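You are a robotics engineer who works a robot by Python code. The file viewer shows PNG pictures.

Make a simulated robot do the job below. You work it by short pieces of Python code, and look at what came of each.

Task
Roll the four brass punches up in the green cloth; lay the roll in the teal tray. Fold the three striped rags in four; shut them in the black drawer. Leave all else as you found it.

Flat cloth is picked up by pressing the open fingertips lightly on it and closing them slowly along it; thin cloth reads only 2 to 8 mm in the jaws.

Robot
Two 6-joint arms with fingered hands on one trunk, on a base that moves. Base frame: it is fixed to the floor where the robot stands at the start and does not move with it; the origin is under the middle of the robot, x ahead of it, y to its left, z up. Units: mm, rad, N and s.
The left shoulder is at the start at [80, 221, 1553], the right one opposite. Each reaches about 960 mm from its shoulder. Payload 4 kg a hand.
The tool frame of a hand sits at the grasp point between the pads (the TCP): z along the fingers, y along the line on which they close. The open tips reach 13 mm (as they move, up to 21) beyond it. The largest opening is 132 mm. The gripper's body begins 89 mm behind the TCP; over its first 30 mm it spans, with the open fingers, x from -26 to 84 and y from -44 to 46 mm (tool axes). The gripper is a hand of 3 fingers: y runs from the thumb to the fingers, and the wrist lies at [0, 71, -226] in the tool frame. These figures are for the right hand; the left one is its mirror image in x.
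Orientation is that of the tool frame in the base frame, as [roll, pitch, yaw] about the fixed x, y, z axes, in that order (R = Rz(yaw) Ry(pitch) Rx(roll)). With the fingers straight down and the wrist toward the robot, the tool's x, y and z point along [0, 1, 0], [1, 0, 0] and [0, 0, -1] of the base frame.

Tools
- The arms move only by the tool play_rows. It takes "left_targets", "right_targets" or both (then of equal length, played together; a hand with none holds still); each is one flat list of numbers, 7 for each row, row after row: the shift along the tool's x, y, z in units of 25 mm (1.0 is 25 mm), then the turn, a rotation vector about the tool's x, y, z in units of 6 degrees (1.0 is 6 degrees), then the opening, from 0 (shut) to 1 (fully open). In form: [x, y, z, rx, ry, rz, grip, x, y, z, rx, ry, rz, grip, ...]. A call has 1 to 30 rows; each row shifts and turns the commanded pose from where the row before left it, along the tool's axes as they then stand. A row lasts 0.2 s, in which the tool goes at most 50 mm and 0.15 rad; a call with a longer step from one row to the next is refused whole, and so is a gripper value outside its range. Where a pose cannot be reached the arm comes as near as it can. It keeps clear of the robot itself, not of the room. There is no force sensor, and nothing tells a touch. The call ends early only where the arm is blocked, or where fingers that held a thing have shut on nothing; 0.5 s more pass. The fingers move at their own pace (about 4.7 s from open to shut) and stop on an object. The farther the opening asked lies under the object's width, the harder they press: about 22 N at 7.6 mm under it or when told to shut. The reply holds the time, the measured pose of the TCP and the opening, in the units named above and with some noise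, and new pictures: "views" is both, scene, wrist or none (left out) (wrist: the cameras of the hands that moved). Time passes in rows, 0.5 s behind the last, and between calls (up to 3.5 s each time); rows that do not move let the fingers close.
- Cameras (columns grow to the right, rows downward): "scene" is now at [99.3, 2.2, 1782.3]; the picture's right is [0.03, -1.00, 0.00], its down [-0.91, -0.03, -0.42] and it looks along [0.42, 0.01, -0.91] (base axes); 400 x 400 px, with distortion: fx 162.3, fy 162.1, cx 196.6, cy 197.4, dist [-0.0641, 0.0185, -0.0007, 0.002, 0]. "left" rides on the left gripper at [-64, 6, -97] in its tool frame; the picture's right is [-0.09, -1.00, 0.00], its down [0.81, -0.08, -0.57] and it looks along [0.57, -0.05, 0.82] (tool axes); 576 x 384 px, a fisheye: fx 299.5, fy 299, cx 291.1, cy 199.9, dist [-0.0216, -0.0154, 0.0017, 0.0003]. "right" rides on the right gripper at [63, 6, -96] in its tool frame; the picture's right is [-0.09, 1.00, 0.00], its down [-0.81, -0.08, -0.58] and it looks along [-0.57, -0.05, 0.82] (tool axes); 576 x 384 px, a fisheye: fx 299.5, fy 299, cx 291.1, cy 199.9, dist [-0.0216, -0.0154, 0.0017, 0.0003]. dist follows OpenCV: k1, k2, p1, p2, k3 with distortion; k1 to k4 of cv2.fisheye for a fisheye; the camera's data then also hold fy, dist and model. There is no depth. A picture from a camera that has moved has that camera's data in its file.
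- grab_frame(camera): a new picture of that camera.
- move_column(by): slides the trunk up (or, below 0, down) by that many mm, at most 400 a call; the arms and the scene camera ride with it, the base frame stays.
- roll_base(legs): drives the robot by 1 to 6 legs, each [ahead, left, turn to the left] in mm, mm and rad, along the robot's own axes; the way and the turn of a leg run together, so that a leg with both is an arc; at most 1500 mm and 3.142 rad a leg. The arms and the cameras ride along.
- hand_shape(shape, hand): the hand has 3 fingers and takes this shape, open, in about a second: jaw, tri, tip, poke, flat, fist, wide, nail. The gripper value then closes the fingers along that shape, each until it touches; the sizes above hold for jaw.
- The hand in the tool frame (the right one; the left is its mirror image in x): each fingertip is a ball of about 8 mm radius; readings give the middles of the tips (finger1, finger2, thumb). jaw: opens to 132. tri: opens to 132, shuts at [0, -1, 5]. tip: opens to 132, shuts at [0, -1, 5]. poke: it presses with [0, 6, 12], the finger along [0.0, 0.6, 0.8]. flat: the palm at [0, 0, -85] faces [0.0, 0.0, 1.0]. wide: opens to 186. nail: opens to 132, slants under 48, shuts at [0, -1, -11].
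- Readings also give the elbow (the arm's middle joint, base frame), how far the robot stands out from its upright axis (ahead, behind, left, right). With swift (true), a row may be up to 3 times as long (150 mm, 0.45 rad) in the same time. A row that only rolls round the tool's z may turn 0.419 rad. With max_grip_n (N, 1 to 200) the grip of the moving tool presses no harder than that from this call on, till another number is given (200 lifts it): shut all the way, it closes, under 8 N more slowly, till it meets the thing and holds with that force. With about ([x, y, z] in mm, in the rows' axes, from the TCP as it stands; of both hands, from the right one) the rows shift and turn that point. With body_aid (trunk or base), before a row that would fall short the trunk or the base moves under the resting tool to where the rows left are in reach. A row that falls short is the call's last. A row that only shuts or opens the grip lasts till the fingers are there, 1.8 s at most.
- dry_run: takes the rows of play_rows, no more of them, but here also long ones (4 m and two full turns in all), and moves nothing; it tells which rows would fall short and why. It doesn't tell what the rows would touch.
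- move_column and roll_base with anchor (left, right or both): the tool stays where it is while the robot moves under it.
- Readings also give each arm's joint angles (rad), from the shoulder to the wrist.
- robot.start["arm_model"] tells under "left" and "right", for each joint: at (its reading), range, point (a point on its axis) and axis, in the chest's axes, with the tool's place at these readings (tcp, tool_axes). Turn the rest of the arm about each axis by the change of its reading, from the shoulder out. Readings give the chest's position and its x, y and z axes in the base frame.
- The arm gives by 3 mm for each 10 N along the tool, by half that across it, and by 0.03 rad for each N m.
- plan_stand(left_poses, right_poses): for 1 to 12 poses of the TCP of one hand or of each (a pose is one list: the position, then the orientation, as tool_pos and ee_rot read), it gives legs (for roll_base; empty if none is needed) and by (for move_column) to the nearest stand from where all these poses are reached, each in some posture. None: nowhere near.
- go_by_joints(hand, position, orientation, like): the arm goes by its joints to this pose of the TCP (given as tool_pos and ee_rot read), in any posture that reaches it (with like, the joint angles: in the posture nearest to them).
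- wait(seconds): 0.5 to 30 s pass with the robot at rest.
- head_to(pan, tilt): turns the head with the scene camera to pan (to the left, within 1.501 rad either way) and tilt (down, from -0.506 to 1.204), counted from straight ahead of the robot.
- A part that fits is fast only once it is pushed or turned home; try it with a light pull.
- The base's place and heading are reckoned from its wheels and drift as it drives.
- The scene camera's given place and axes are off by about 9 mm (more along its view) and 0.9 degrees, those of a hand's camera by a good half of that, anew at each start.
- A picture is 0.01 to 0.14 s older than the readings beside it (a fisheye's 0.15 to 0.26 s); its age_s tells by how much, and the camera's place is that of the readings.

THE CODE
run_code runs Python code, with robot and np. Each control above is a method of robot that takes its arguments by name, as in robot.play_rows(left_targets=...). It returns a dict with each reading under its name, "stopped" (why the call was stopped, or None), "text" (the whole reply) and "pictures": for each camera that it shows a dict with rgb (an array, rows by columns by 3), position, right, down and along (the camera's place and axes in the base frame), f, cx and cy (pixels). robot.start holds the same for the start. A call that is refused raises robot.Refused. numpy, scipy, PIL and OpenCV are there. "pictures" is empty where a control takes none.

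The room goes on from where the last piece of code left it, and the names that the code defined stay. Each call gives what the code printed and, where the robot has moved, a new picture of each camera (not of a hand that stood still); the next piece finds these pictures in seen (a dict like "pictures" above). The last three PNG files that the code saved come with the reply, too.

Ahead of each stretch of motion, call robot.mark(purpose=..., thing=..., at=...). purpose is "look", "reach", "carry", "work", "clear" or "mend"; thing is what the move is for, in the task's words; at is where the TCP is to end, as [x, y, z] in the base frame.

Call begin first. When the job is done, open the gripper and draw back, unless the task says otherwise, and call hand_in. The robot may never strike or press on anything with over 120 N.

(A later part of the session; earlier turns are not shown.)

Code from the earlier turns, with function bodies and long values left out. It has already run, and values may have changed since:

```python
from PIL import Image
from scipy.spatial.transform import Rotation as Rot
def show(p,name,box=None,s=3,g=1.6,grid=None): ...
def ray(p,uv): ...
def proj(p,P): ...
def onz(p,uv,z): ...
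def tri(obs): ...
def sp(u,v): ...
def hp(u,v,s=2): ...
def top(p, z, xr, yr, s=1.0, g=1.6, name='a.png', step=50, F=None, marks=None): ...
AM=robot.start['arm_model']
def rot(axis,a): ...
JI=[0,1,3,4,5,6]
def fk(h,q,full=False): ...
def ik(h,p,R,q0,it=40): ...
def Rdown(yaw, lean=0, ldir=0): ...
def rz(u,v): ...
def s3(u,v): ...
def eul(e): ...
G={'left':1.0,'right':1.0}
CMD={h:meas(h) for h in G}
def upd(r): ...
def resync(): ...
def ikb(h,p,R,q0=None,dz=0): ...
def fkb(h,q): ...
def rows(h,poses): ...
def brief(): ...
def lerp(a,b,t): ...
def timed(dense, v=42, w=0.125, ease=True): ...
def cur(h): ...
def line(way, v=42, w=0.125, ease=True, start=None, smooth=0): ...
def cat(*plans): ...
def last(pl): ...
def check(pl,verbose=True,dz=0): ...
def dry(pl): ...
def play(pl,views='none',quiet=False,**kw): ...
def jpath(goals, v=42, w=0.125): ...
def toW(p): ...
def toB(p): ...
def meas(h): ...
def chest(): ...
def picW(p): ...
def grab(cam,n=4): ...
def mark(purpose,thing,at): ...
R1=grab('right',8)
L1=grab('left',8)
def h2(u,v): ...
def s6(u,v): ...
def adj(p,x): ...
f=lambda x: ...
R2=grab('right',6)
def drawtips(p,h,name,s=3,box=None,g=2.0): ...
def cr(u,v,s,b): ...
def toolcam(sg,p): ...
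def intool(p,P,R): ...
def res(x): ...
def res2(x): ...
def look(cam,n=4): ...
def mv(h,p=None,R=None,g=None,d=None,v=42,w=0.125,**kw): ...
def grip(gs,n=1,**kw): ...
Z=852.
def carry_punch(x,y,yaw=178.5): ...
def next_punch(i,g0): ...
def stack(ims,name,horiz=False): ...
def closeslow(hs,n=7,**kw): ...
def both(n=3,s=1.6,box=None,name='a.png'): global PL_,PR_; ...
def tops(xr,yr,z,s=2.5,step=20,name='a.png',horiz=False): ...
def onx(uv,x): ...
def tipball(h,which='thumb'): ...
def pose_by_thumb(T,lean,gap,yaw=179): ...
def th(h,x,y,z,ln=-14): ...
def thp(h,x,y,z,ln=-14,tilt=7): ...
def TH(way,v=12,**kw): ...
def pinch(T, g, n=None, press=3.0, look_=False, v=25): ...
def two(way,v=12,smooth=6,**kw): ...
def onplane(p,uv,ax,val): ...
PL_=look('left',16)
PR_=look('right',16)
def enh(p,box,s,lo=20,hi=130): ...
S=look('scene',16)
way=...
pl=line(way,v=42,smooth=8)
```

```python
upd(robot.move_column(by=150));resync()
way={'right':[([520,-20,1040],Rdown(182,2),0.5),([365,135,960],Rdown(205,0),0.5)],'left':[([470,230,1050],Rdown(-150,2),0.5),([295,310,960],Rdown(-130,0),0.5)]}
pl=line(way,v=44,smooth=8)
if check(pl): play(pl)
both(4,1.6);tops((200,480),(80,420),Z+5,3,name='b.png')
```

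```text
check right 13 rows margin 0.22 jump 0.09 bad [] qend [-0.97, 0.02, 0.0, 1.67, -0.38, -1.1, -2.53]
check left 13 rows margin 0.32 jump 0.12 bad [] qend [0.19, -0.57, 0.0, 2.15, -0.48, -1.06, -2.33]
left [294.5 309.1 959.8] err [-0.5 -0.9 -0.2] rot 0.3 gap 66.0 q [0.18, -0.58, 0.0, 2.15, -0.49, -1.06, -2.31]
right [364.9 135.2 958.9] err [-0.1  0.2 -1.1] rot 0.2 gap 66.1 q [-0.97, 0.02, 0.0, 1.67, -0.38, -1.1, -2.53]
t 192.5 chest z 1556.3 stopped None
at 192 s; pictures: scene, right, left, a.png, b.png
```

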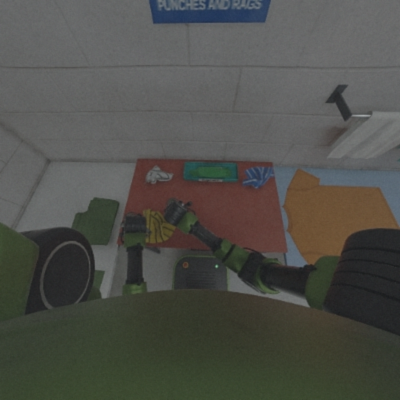

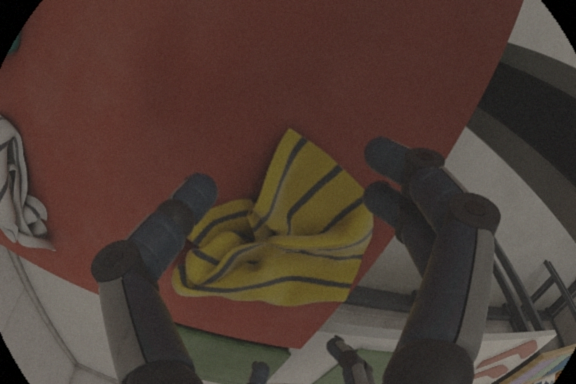

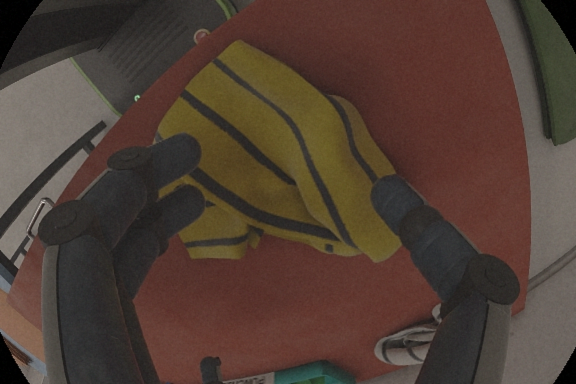

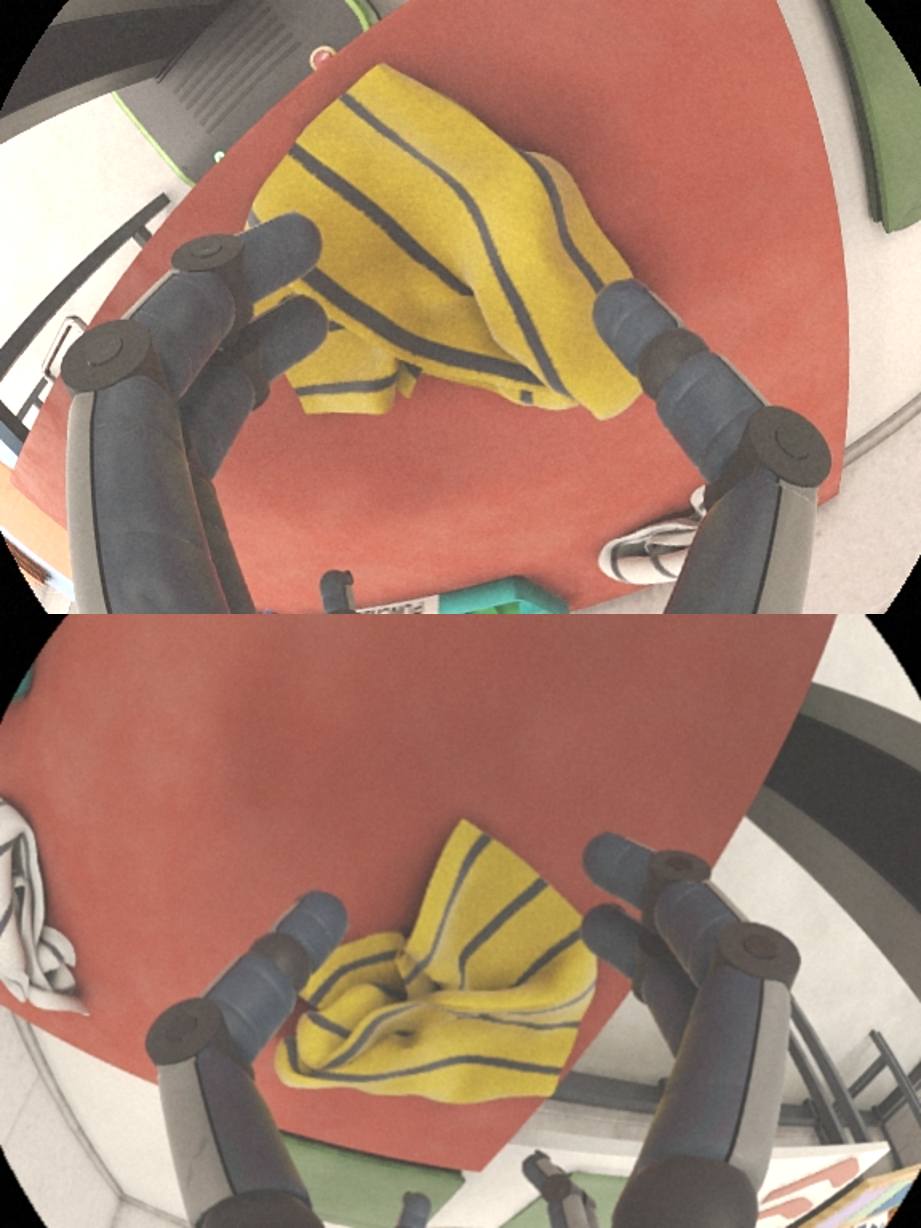

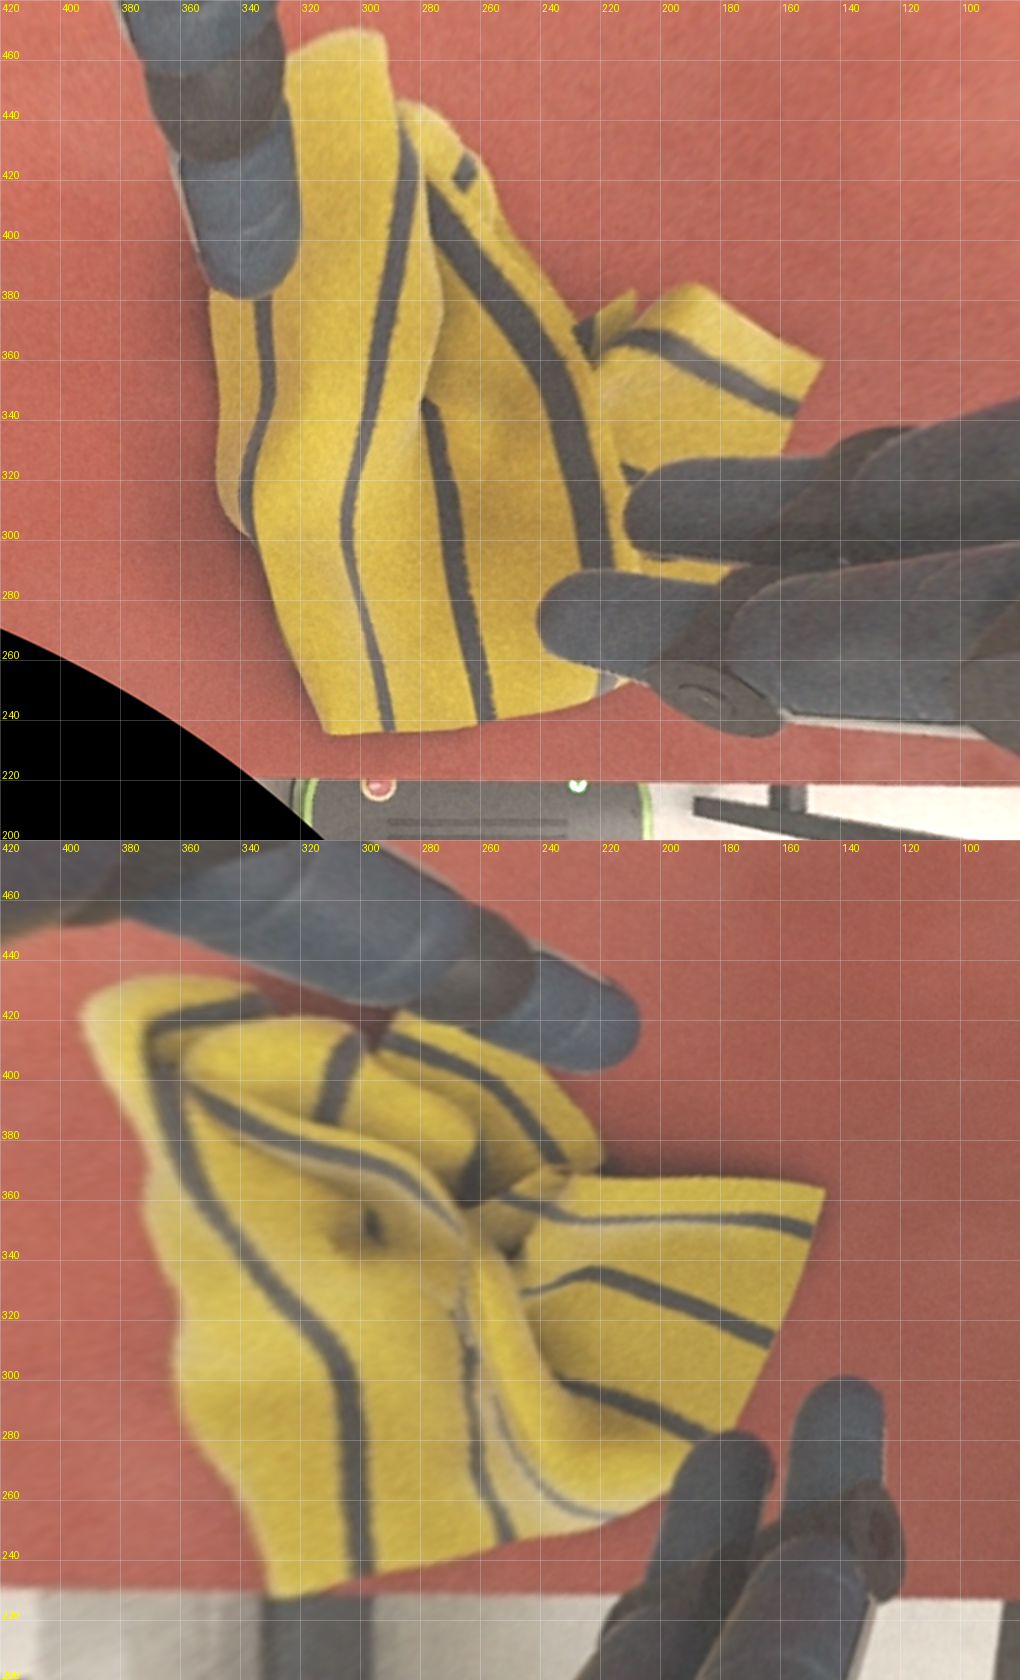

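```python
PL_=look('left',10);PR_=look('right',10)
stack([enh(PL_,(165,200,295,280),7,10,120),enh(PR_,(225,115,385,255),6,10,130)],'a.png')
A_=tri([(PL_,(190.5,258)),(PR_,(290,128))]);print(A_)
def epi(p1,uv,p2,zs):
    P=np.array([onz(p1,[uv],z)[0] for z in zs]);return np.c_[P,proj(p2,P)].round(0)
print(epi(PL_,(240,259),PR_,[860,870,880,890,900]));print(epi(PL_,(215,258.5),PR_,[855,860,865,870,880]))
```

```text
(array([360.9, 144.7, 855.5]), [1.5, 1.5])
[[385. 190. 860. 246. 170.]
 [377. 198. 870. 250. 187.]
 [370. 206. 880. 255. 205.]
 [363. 214. 890. 260. 223.]
 [355. 222. 900. 265. 241.]]
[[374. 165. 855. 267. 145.]
 [371. 170. 860. 269. 154.]
 [367. 174. 865. 271. 163.]
 [364. 179. 870. 273. 172.]
 [358. 188. 880. 277. 191.]]
at 192 s; pictures: a.png
```

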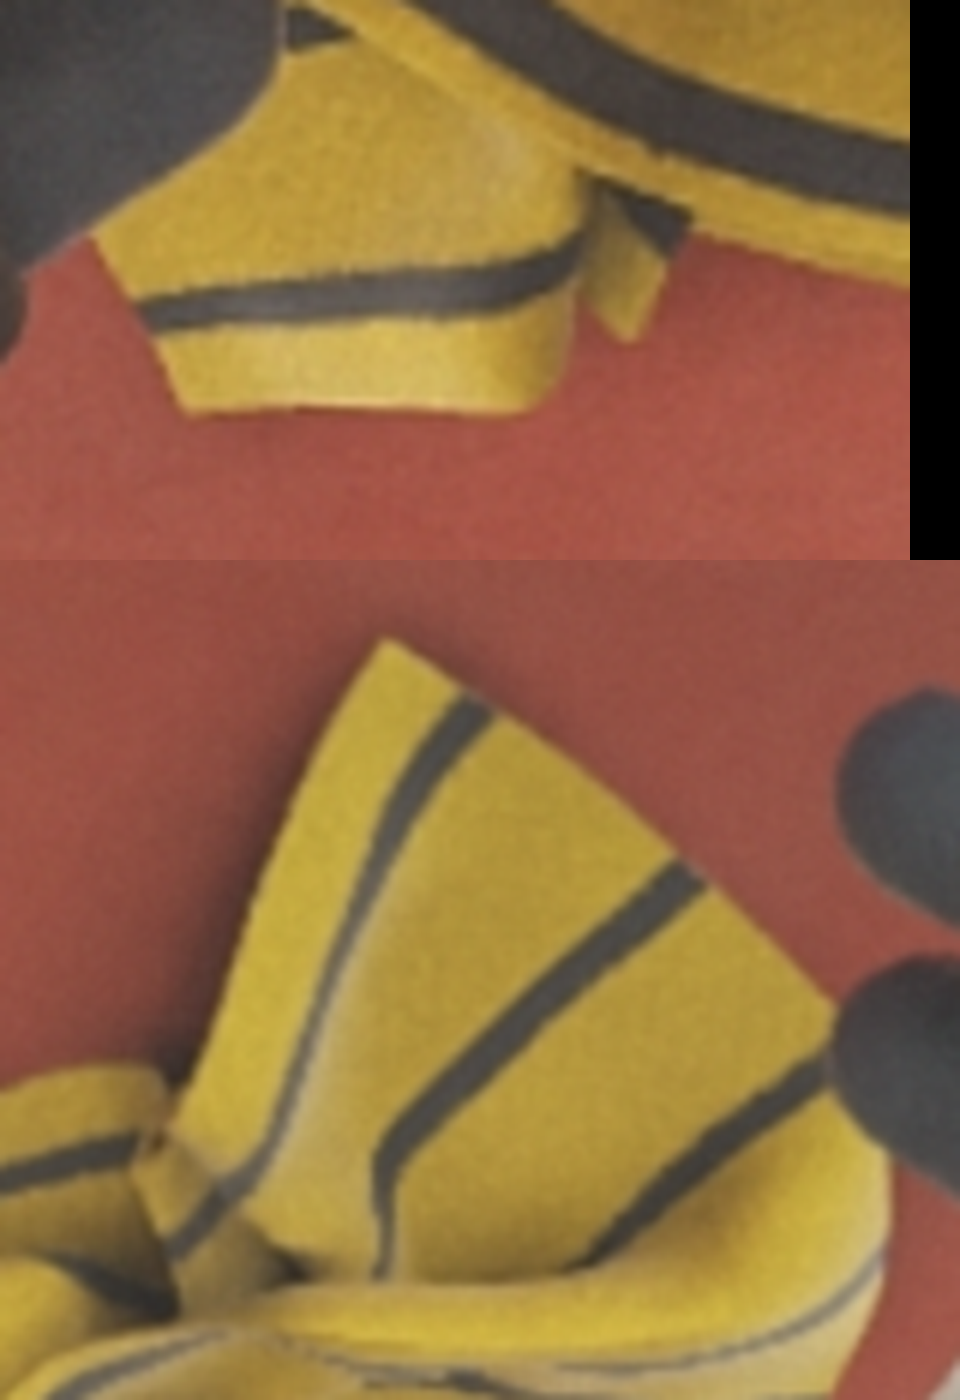

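```python
def Rside(h,yaw,tilt,lean=0):
    sg=1 if h=='left' else -1
    return rot([1,0,0],-sg*np.radians(tilt))@Rdown(yaw,lean)
mark('reach','yellow striped rag',[356,179,862])
pl=line({'right':[([357,172,905],Rdown(182,0),0.32),([356,179,884],Rdown(178,-1),0.32)],'left':[([400,320,1020],Rside('left',-150,25),0.6),([470,300,1030],Rside('left',-168,45),0.6)]},v=30,w=0.12,smooth=6)
pl['right']=[(p,R,0.32) for p,R,g in pl['right']]
if check(pl):
    play(pl);mv('right',[356,179,862],v=8);closeslow(['right'],9)
    mv('right',[358,172,885],v=8)
PR_=look('right');show(PR_,'a.png',(120,60,460,330),3,2.0)
```

```text
check right 10 rows margin 0.53 jump 0.13 bad [] qend [-1.08, 0.22, 0.0, 1.21, -0.66, -1.18, -1.84]
check left 10 rows margin 0.00 jump 0.21 bad [(5, 18), (6, 35), (7, 53), (8, 70), (9, 79)] qend [0.61, 0.04, 0.0, 1.69, 0.83, -1.42, -3.0]
at 192 s; pictures: a.png
```

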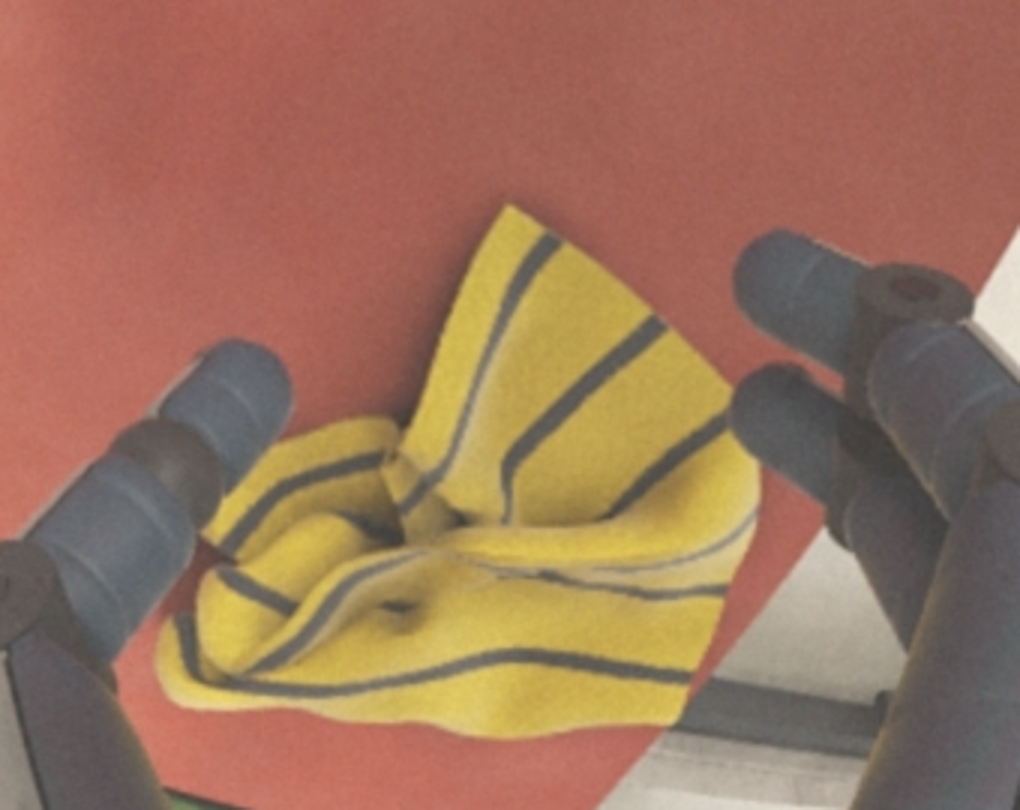

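```python
def marg(h,q):
    rg=np.array(AM[h]['range']);return np.minimum(q-rg[:,0],rg[:,1]-q)[JI].min()
for p in ((450,250,1030),(450,60,1000),(480,0,980),(480,110,1150)):
  print(p)
  for tilt in (0,20,45,70,90):
    s=''
    for yaw in (-180,-165,-150,-135,-120,-90,-60):
        q,e=ikb('left',p,Rside('left',yaw,tilt),[0,-.2,0,1.9,0,-1.3,-2.3])
        s+='  %d:%s'%(yaw,'X   ' if e>1 else '%.2f'%marg('left',q))
    print('  ',tilt,s)
```

```text
(450, 250, 1030)
   0   -180:X     -165:0.10  -150:0.40  -135:0.53  -120:0.43  -90:0.11  -60:X   
   20   -180:X     -165:X     -150:0.27  -135:0.53  -120:0.45  -90:0.13  -60:X   
   45   -180:X     -165:X     -150:0.16  -135:0.43  -120:0.42  -90:0.13  -60:X   
   70   -180:X     -165:X     -150:0.08  -135:0.34  -120:0.38  -90:0.13  -60:X   
   90   -180:X     -165:X     -150:0.02  -135:0.27  -120:0.34  -90:0.12  -60:X   
(450, 60, 1000)
   0   -180:0.38  -165:0.67  -150:0.54  -135:0.38  -120:0.22  -90:X     -60:X   
   20   -180:0.25  -165:0.59  -150:0.63  -135:0.56  -120:0.38  -90:0.06  -60:X   
   45   -180:X     -165:0.31  -150:0.66  -135:0.69  -120:0.60  -90:0.26  -60:X   
   70   -180:X     -165:X     -150:0.33  -135:0.66  -120:0.73  -90:0.40  -60:0.10
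   90   -180:X     -165:X     -150:0.08  -135:0.41  -120:0.70  -90:0.46  -60:0.17
(480, 0, 980)
   0   -180:0.50  -165:0.71  -150:0.56  -135:0.40  -120:0.25  -90:X     -60:X   
   20   -180:0.41  -165:0.74  -150:0.76  -135:0.59  -120:0.42  -90:0.12  -60:X   
   45   -180:0.06  -165:0.48  -150:0.83  -135:0.86  -120:0.68  -90:0.34  -60:0.08
   70   -180:X     -165:X     -150:0.42  -135:0.77  -120:0.88  -90:0.54  -60:0.25
   90   -180:X     -165:X     -150:0.03  -135:0.41  -120:0.72  -90:0.63  -60:0.34
(480, 110, 1150)
   0   -180:0.11  -165:0.34  -150:0.25  -135:0.13  -120:X     -90:X     -60:X   
   20   -180:0.16  -165:0.34  -150:0.32  -135:0.18  -120:0.02  -90:X     -60:X   
   45   -180:0.12  -165:0.41  -150:0.41  -135:0.32  -120:0.15  -90:X     -60:X   
   70   -180:0.01  -165:0.32  -150:0.59  -135:0.47  -120:0.31  -90:X     -60:X   
   90   -180:X     -165:0.21  -150:0.50  -135:0.56  -120:0.41  -90:0.10  -60:X
at 192 s; pictures: none, as the robot has not moved
```

```python
def Raz(h,az,tilt,roll=0):
    # hand tilted outward by tilt, closing level; az turns it about the vertical toward pointing ahead
    sg=1 if h=='left' else -1
    return rot([0,0,1],sg*np.radians(az))@Rside(h,-sg*(180-roll),tilt)
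pl=line({'right':[([357,172,905],Rdown(182,0),0.32),([356,179,884],Rdown(178,-1),0.32)],'left':[([340,320,1020],Raz('left',42,25),0.6),([380,310,1040],Raz('left',40,45),0.6)]},v=30,w=0.12,smooth=6)
pl['right']=[(p,R,0.32) for p,R,g in pl['right']]
if check(pl):
    play(pl,quiet=True);mv('right',[356,179,862],v=8);closeslow(['right'],9)
    mv('right',[358,172,885],v=8)
PR_=look('right');show(PR_,'a.png',(120,60,460,330),3,2.0)
```

```text
check right 8 rows margin 0.54 jump 0.15 bad [] qend [-1.08, 0.22, 0.0, 1.21, -0.66, -1.18, -1.84]
check left 8 rows margin 0.00 jump 0.23 bad [(4, 18), (5, 35), (6, 48), (7, 54)] qend [0.84, -0.44, 0.0, 2.12, 0.81, -1.05, -3.0]
at 192 s; pictures: a.png
```

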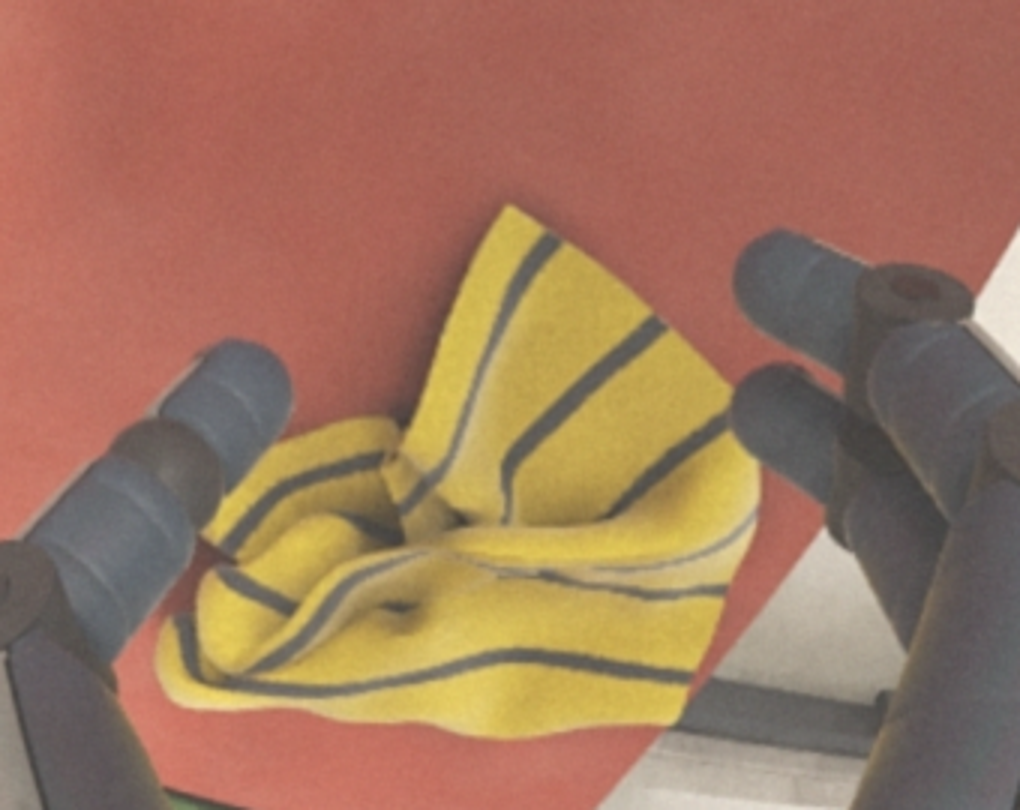

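```python
pl=line({'right':[([357,172,905],Rdown(182,0),0.32),([356,179,884],Rdown(178,-1),0.32)],'left':[([350,320,1020],Rside('left',-128,22),0.6),([410,320,1040],Rside('left',-125,45),0.6)]},v=30,w=0.12,smooth=6)
pl['right']=[(p,R,0.32) for p,R,g in pl['right']]
if check(pl):
    play(pl,quiet=True);mv('right',[356,179,862],v=8);closeslow(['right'],9)
    mv('right',[358,172,885],v=8)
    PR_=look('right');show(PR_,'a.png',(120,60,460,330),3,2.0)
```

```text
check right 8 rows margin 0.55 jump 0.18 bad [] qend [-1.08, 0.22, 0.0, 1.21, -0.66, -1.18, -1.84]
check left 8 rows margin 0.34 jump 0.17 bad [] qend [0.63, -0.04, 0.0, 1.9, 0.36, -1.64, -2.6]
left [308.4 311.4 974.5] err [-101.6   -8.6  -65.5] rot 39.5 gap 71.2 q [0.29, -0.52, 0.0, 2.18, -0.32, -1.12, -2.47]
right [362.2 151.2 913.9] err [  6.2 -27.8  51.9] rot 17.0 gap 41.5 q [-1.03, 0.08, 0.0, 1.47, -0.54, -1.07, -2.23]
t 194.6 chest z 1556.3 stopped None
left [308.3 311.3 974.6] err [-101.7   -8.7  -65.4] rot 39.5 gap 71.2 q [0.29, -0.52, 0.0, 2.18, -0.32, -1.12, -2.47]
right [361.9 150.8 913.3] err [  5.9 -28.2  51.3] rot 17.2 gap 0.0 q [-1.03, 0.08, 0.0, 1.47, -0.54, -1.07, -2.23]
t 199.0 chest z 1556.3 stopped None
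left [308.2 311.3 974.6] err [-101.8   -8.7  -65.4] rot 39.5 gap 71.2 q [0.29, -0.52, 0.0, 2.18, -0.32, -1.12, -2.47]
right [365.5 144.8 936.6] err [  7.5 -27.2  51.6] rot 17.2 gap 0.0 q [-1.01, 0.06, 0.0, 1.55, -0.51, -1.12, -2.28]
t 200.6 chest z 1556.3 stopped None
at 201 s; pictures: scene, right, left, a.png
```

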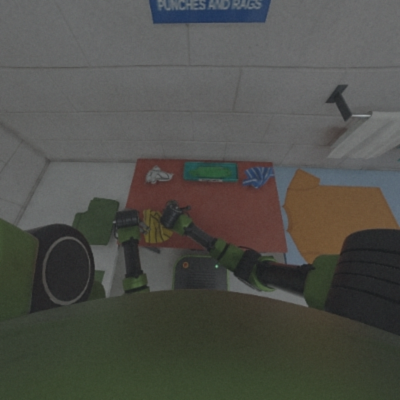

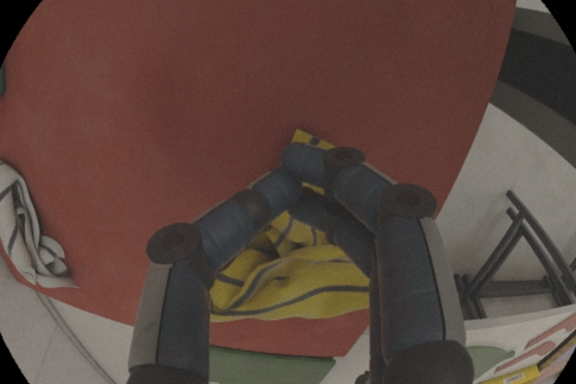

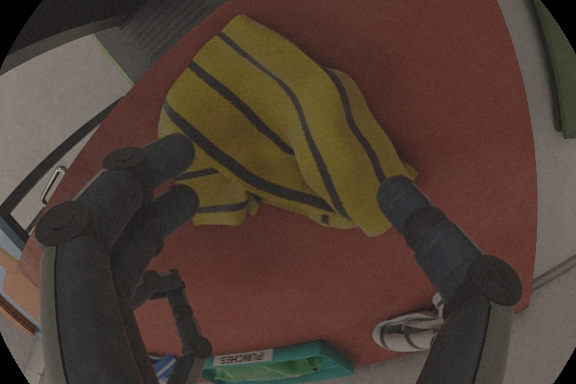

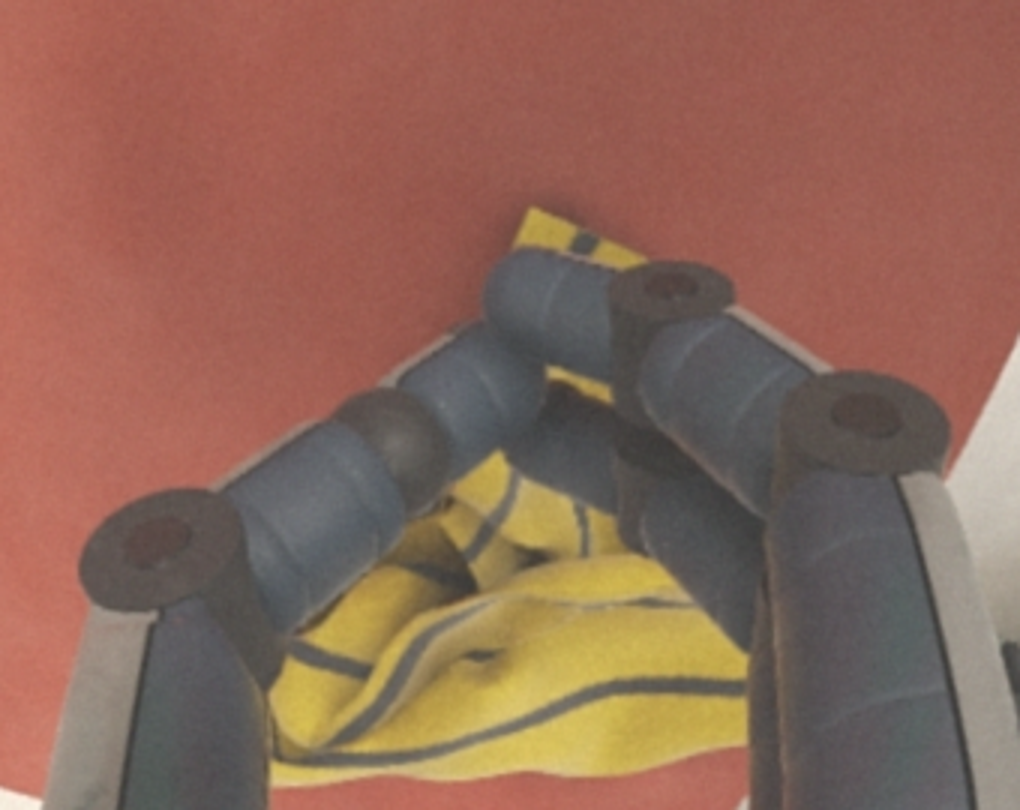

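```python
class Short(Exception): pass
def play(pl,views='none',quiet=False,tol=12,**kw):
    n=len(next(iter(pl.values())));k=int(np.ceil(n/30));cuts=np.linspace(0,n,k+1).round().astype(int)
    for a,b in zip(cuts,cuts[1:]):
        args={h+'_targets':rows(h,P[a:b]) for h,P in pl.items()}
        t=robot.dry_run(**args)['text']
        if not t.startswith('every row'): raise Short(t)
        r=upd(robot.play_rows(**args,views=views,**kw))
        for h,P in pl.items(): CMD[h]=(np.array(P[b-1][0],float),P[b-1][1]);G[h]=P[b-1][2]
        off=any(np.linalg.norm(meas(h)[0]-CMD[h][0])>tol or Rot.from_matrix(meas(h)[1]@CMD[h][1].T).magnitude()>0.08 for h in pl)
        if r['stopped'] or off:
            brief();resync();raise Short(r['text'].split('head pan')[-1])
    if not quiet: brief()
    return True
resync();G['left']=0.54
pl=line({'right':[([357,172,905],Rdown(182,0),0.32)],'left':[([410,320,1040],Rside('left',-125,45),0.6)]});dry(pl)
pl=line({'left':[([340,350,1000],Rside('left',-125,20),0.6),([410,340,1040],Rside('left',-122,45),0.6)]},smooth=6);check(pl);dry(pl)
```

```text
left hand would fall short: row 1, 2, 3, 4, 5, 6, 7 (row 1: the arm would meet the robot's body; short by 10.0 mm and 0.052 rad; another posture of the arm reaches the last pose; with body_aid the robot looks for a place from which the rows are in reach)
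left fingertips at the last pose, as now bent (base frame): [[770.0, 498.0, 1058.0], [787.0, 484.0, 1067.0], [838.0, 533.0, 1012.0]]
right fingertips at the last pose, as now bent (base frame): [[724.0, 368.0, 900.0], [727.0, 392.0, 900.0], [733.0, 379.0, 902.0]]
check left 7 rows margin 0.31 jump 0.15 bad [] qend [0.67, -0.0, 0.0, 1.86, 0.34, -1.67, -2.59]
left hand would fall short: row 1, 2, 3, 4, 5, 6, 7 (row 1: the arm would meet the robot's body; short by 13.0 mm and 0.052 rad; another posture of the arm reaches the last pose; with body_aid the robot looks for a place from which the rows are in reach)
left fingertips at the last pose, as now bent (base frame): [[775.0, 516.0, 1059.0], [793.0, 503.0, 1068.0], [840.0, 554.0, 1011.0]]
at 201 s; pictures: scene
```

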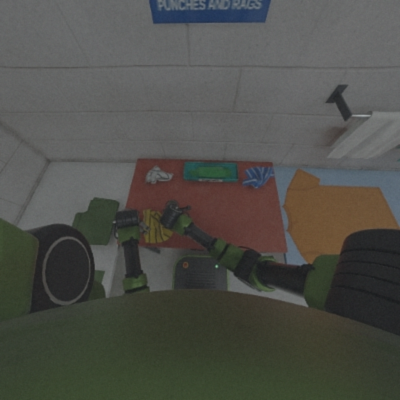

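```python
def ok(pl):
    t=robot.dry_run(**{h+'_targets':rows(h,P[:30]) for h,P in pl.items()})['text']
    if not t.startswith('every row'): print(t.split('\n')[0]);return False
    return True
pl=line({'right':[([357,165,912],Rdown(186,0),0.32),([356,179,884],Rdown(178,-1),0.32)],'left':[([410,310,1010],Rside('left',-128,6),0.6),([470,320,1040],Rside('left',-128,40),0.6)]},v=30,w=0.12,smooth=6)
pl['right']=[(p,R,0.32) for p,R,g in pl['right']]
if check(pl) and ok(pl):
    play(pl,quiet=True);mv('right',[356,179,862],v=8);closeslow(['right'],9)
    mv('right',[358,172,885],v=8)
    PR_=look('right');show(PR_,'a.png',(120,60,460,330),3,2.0)
```

```text
check right 10 rows margin 0.75 jump 0.07 bad [] qend [-1.08, 0.22, 0.0, 1.21, -0.66, -1.18, -1.84]
check left 10 rows margin 0.40 jump 0.13 bad [] qend [0.52, 0.06, 0.0, 1.8, 0.29, -1.56, -2.56]
left [ 470.   319.8 1040.5] err [ 0.  -0.2  0.5] rot 0.1 gap 78.0 q [0.52, 0.06, 0.0, 1.82, 0.29, -1.56, -2.56]
right [356.8 179.4 864.7] err [0.8 0.4 2.7] rot 0.1 gap 42.4 q [-1.09, 0.23, 0.0, 1.13, -0.68, -1.13, -1.79]
t 204.4 chest z 1556.4 stopped None
left [ 470.2  320.1 1040.7] err [0.2 0.1 0.7] rot 0.1 gap 78.0 q [0.52, 0.06, 0.0, 1.82, 0.29, -1.57, -2.56]
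right [356.4 179.2 862.5] err [0.4 0.2 0.5] rot 0.1 gap 8.8 q [-1.09, 0.23, 0.0, 1.13, -0.68, -1.12, -1.78]
t 208.1 chest z 1556.3 stopped None
left [ 470.3  320.1 1040.7] err [0.3 0.1 0.7] rot 0.1 gap 78.0 q [0.52, 0.06, 0.0, 1.82, 0.29, -1.57, -2.56]
right [358.4 172.2 885.1] err [0.4 0.2 0.1] rot 0.2 gap 7.5 q [-1.08, 0.19, 0.0, 1.24, -0.66, -1.18, -1.85]
t 209.9 chest z 1556.3 stopped None
at 210 s; pictures: scene, right, left, a.png
```

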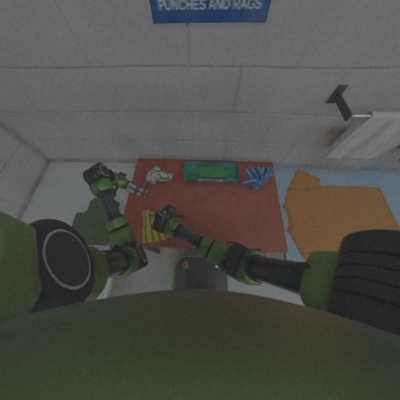

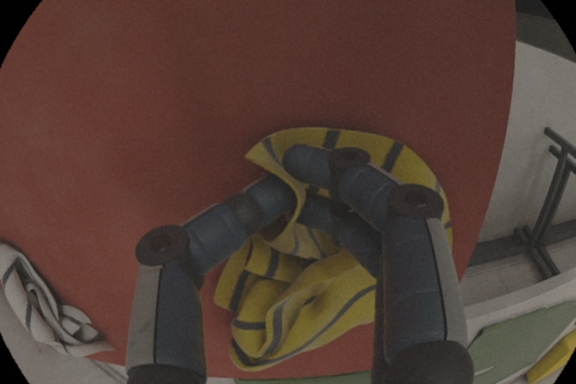

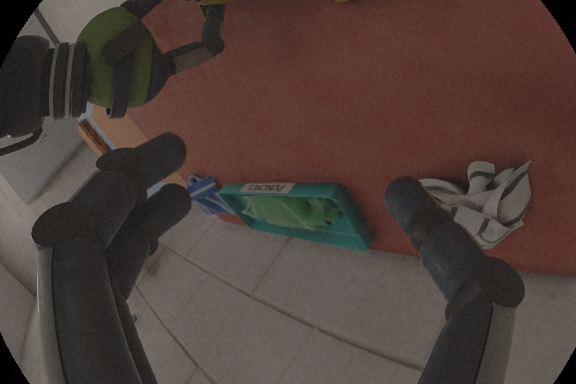

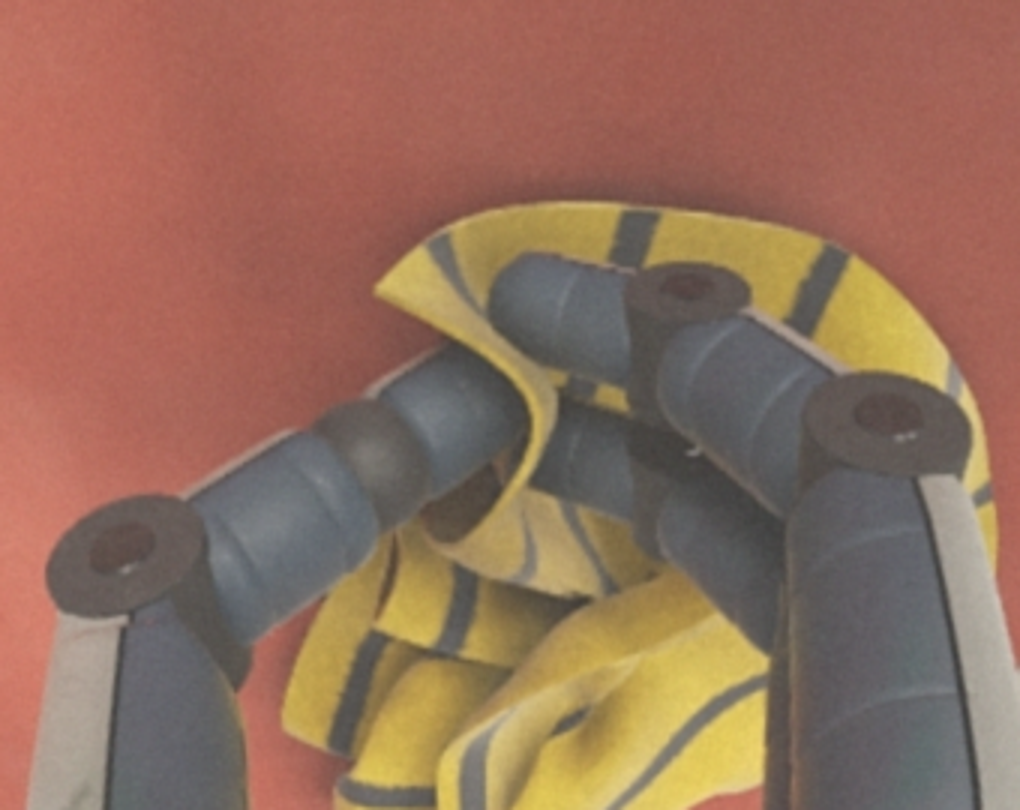

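```python
mark('work','yellow striped rag',[520,40,1205])
pl=line({'right':[([400,140,1000],Rdown(178,0),0),([480,70,1140],Rdown(172,6),0),([520,40,1205],Rdown(170,12),0)]},v=36,smooth=8)
if check(pl) and ok(pl): play(pl)
upd(robot.wait(seconds=0.6))
both(4,1.6);S=look('scene',8);show(S,'b.png',(120,110,280,240),6,2)
```

```text
check right 12 rows margin 0.41 jump 0.12 bad [] qend [-0.69, 0.29, 0.0, 2.02, -0.62, -1.6, -2.52]
left [ 470.4  320.1 1040.6] err [0.4 0.1 0.6] rot 0.1 gap 78.0 q [0.52, 0.06, 0.0, 1.82, 0.29, -1.57, -2.56]
right [ 520.9   39.7 1204.7] err [ 0.9 -0.3 -0.3] rot 0.2 gap 7.3 q [-0.69, 0.29, 0.0, 2.03, -0.62, -1.6, -2.52]
t 213.2 chest z 1556.3 stopped None
at 221 s; pictures: scene, right, a.png, b.png
```

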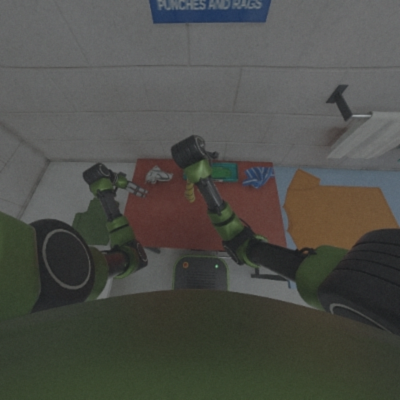

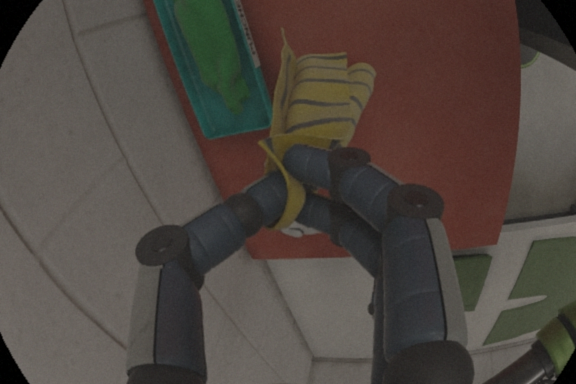

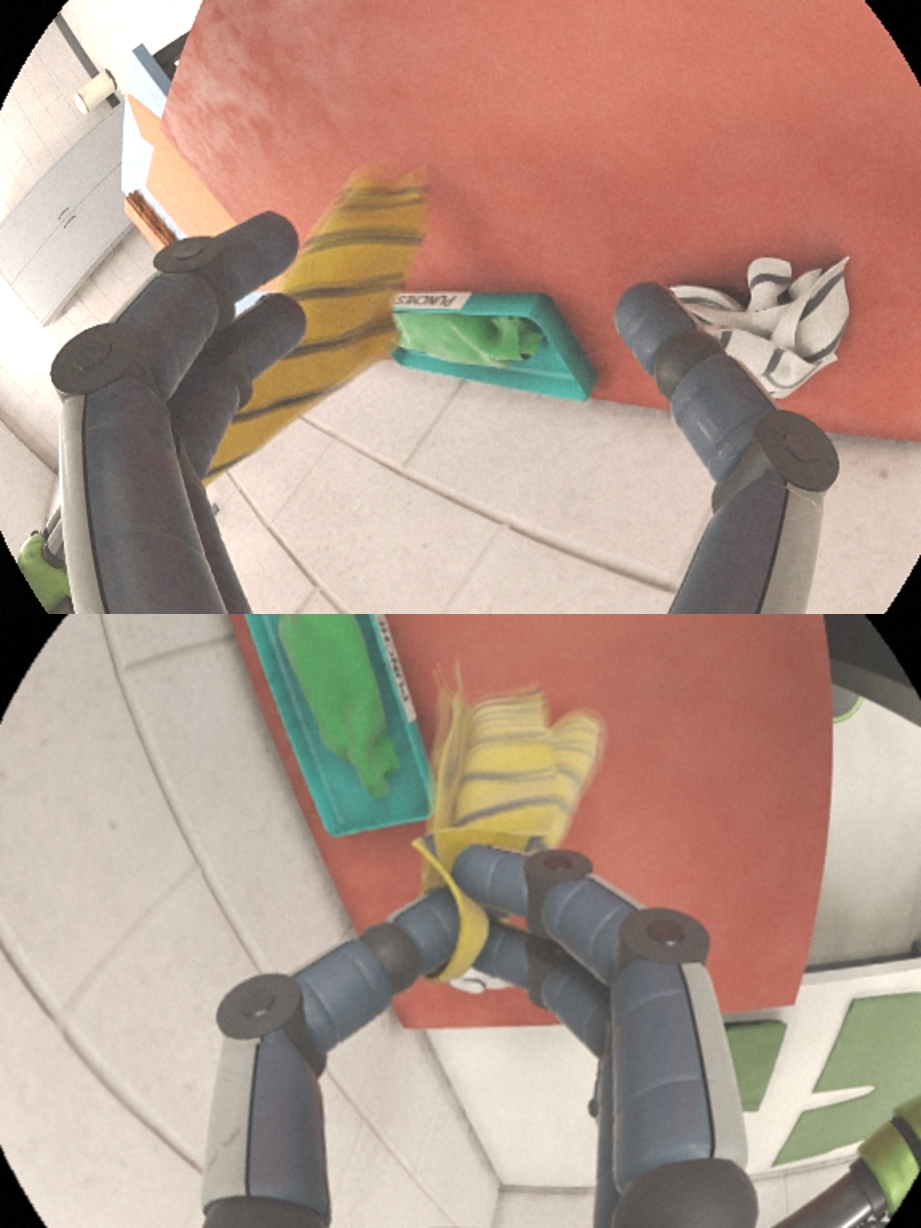

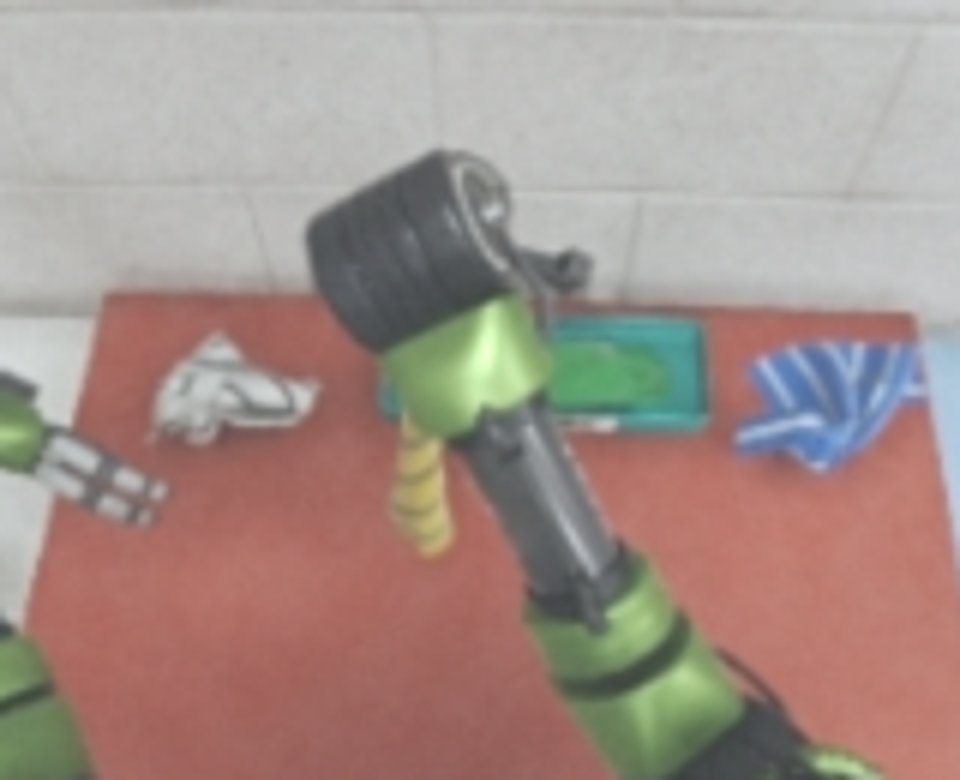

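```python
PL_=look('left',1);PR_=look('right',1);S=look('scene',1)
stack([enh(PL_,(110,85,290,320),5,5,120),enh(PR_,(240,15,400,235),5,5,130)],'a.png',True)
print(PL_['position'],PR_['position'])
```

```text
[ 418.8  407.1 1090.4] [ 478.8  -30.4 1307.9]
at 221 s; pictures: a.png
```

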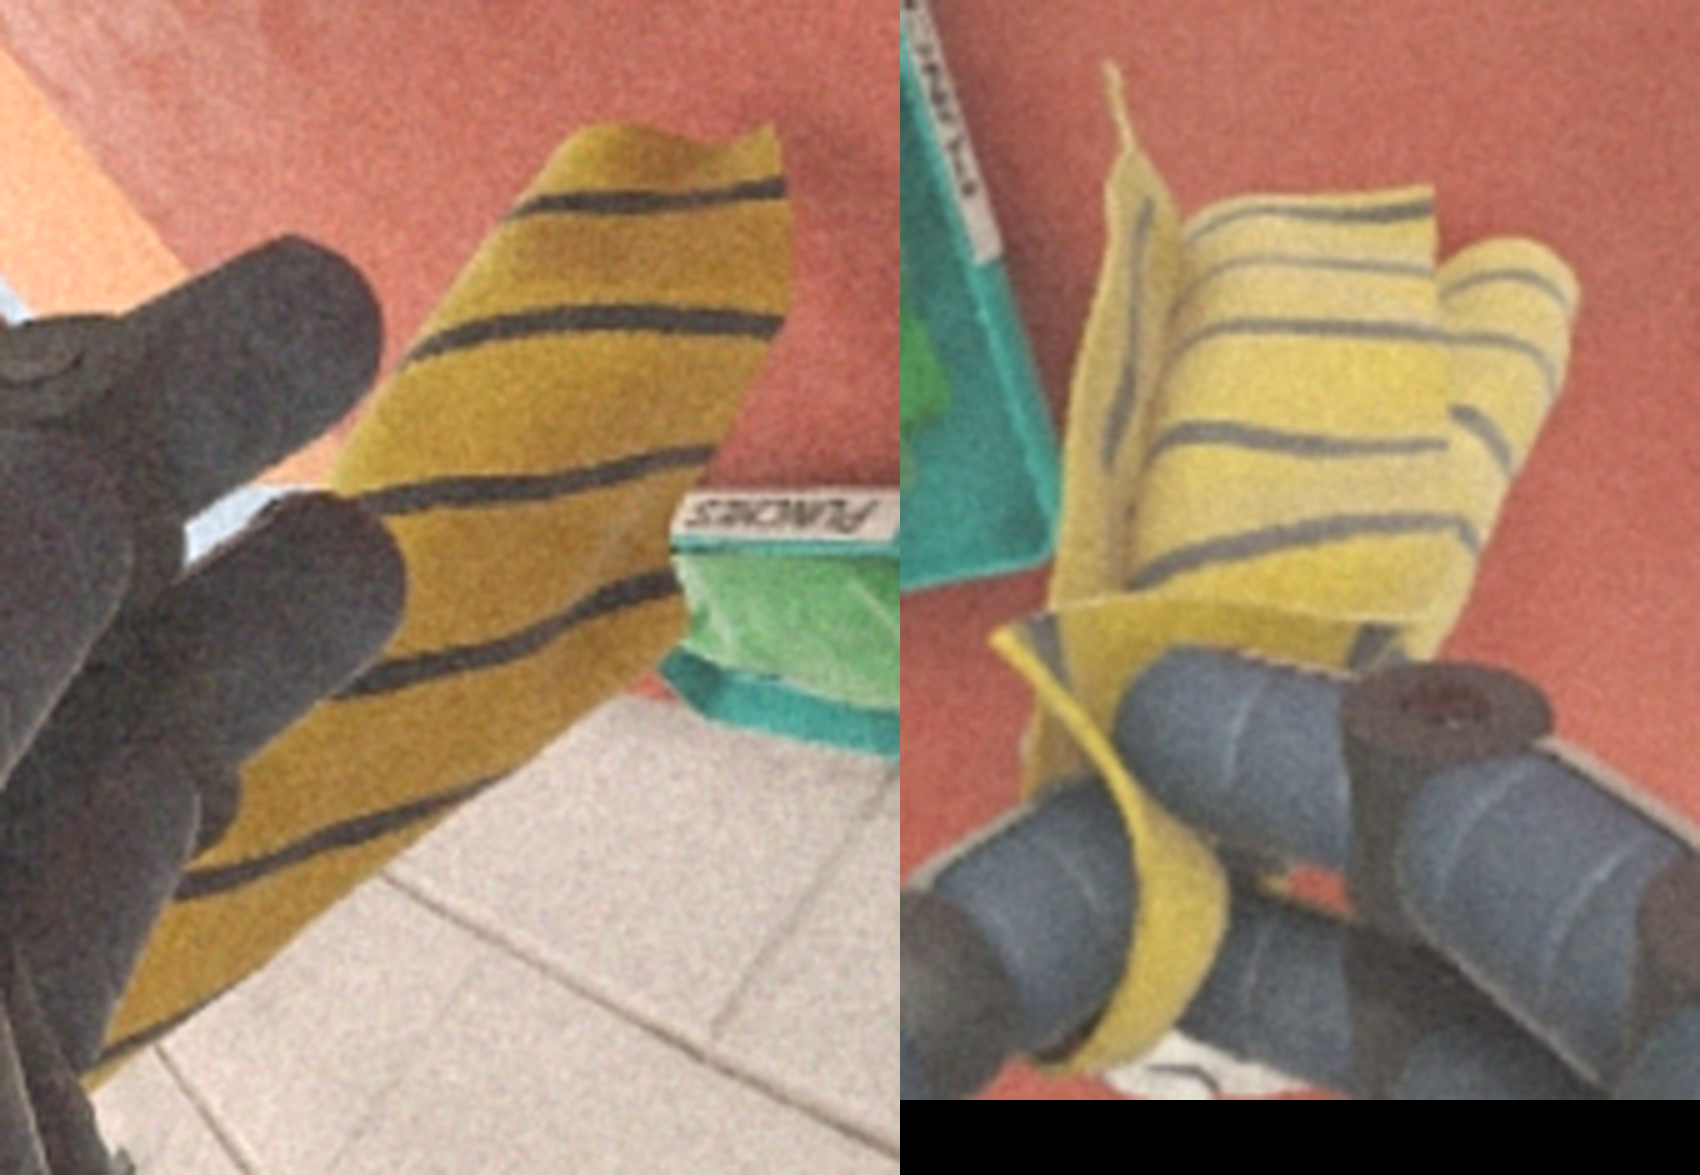

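```python
def atdist(p,uv,c,L):
    d=ray(p,[uv])[0];o=p['position']-c;b=d@o;return p['position']+d*(-b+np.sqrt(b*b-(o@o-L*L)))
tip=CMD['right'][0]+CMD['right'][1]@[0,0,5]
for nm,uv,L in (('B',(347,52.6),228),('D',(282,27),225),('bulge',(372,70),255)): print(nm,atdist(PR_,uv,tip,L))
print('C',atdist(PL_,(264,110),tip,325),onplane(PL_,[(264,110)],1,50))
for p in ((520,-100,1205),(560,-100,1205),(520,-100,1160)):
  for tilt,lean in ((0,20),(25,15),(35,10),(35,25),(45,20)):
    s=''
    for yaw in (150,120,100,80,60):
        q,e=ikb('right',p,rot([1,0,0],np.radians(tilt))@Rdown(yaw,lean),[-.3,.2,0,2,-.5,-1.7,-2.0])
        s+='  %d:%s'%(yaw,'X   ' if e>1 else '%.2f'%marg('right',q))
    print(p,tilt,lean,s)
```

```text
B [499.8  22.5 973.8]
D [559.  -22.3 987.3]
bulge [476.3  52.4 949.4]
C [491.3 129.2 889. ] [[511.9  50.  831.6]]
(520, -100, 1205) 0 20   150:0.31  120:0.17  100:X     80:X     60:X   
(520, -100, 1205) 25 15   150:0.26  120:0.11  100:X     80:X     60:X   
(520, -100, 1205) 35 10   150:0.31  120:0.08  100:X     80:X     60:X   
(520, -100, 1205) 35 25   150:0.21  120:0.24  100:0.05  80:X     60:X   
(520, -100, 1205) 45 20   150:0.25  120:0.28  100:0.04  80:X     60:X   
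(560, -100, 1205) 0 20   150:0.42  120:0.22  100:0.01  80:X     60:X   
(560, -100, 1205) 25 15   150:0.38  120:0.15  100:X     80:X     60:X   
(560, -100, 1205) 35 10   150:0.43  120:0.12  100:X     80:X     60:X   
(560, -100, 1205) 35 25   150:0.32  120:0.33  100:0.09  80:X     60:X   
(560, -100, 1205) 45 20   150:0.37  120:0.31  100:0.07  80:X     60:X   
(520, -100, 1160) 0 20   150:0.38  120:0.26  100:0.04  80:X     60:X   
(520, -100, 1160) 25 15   150:0.33  120:0.25  100:0.01  80:X     60:X   
(520, -100, 1160) 35 10   150:0.38  120:0.22  100:X     80:X     60:X   
(520, -100, 1160) 35 25   150:0.29  120:0.32  100:0.19  80:X     60:X   
(520, -100, 1160) 45 20   150:0.34  120:0.36  100:0.18  80:X     60:X
at 221 s; pictures: none, as the robot has not moved
```

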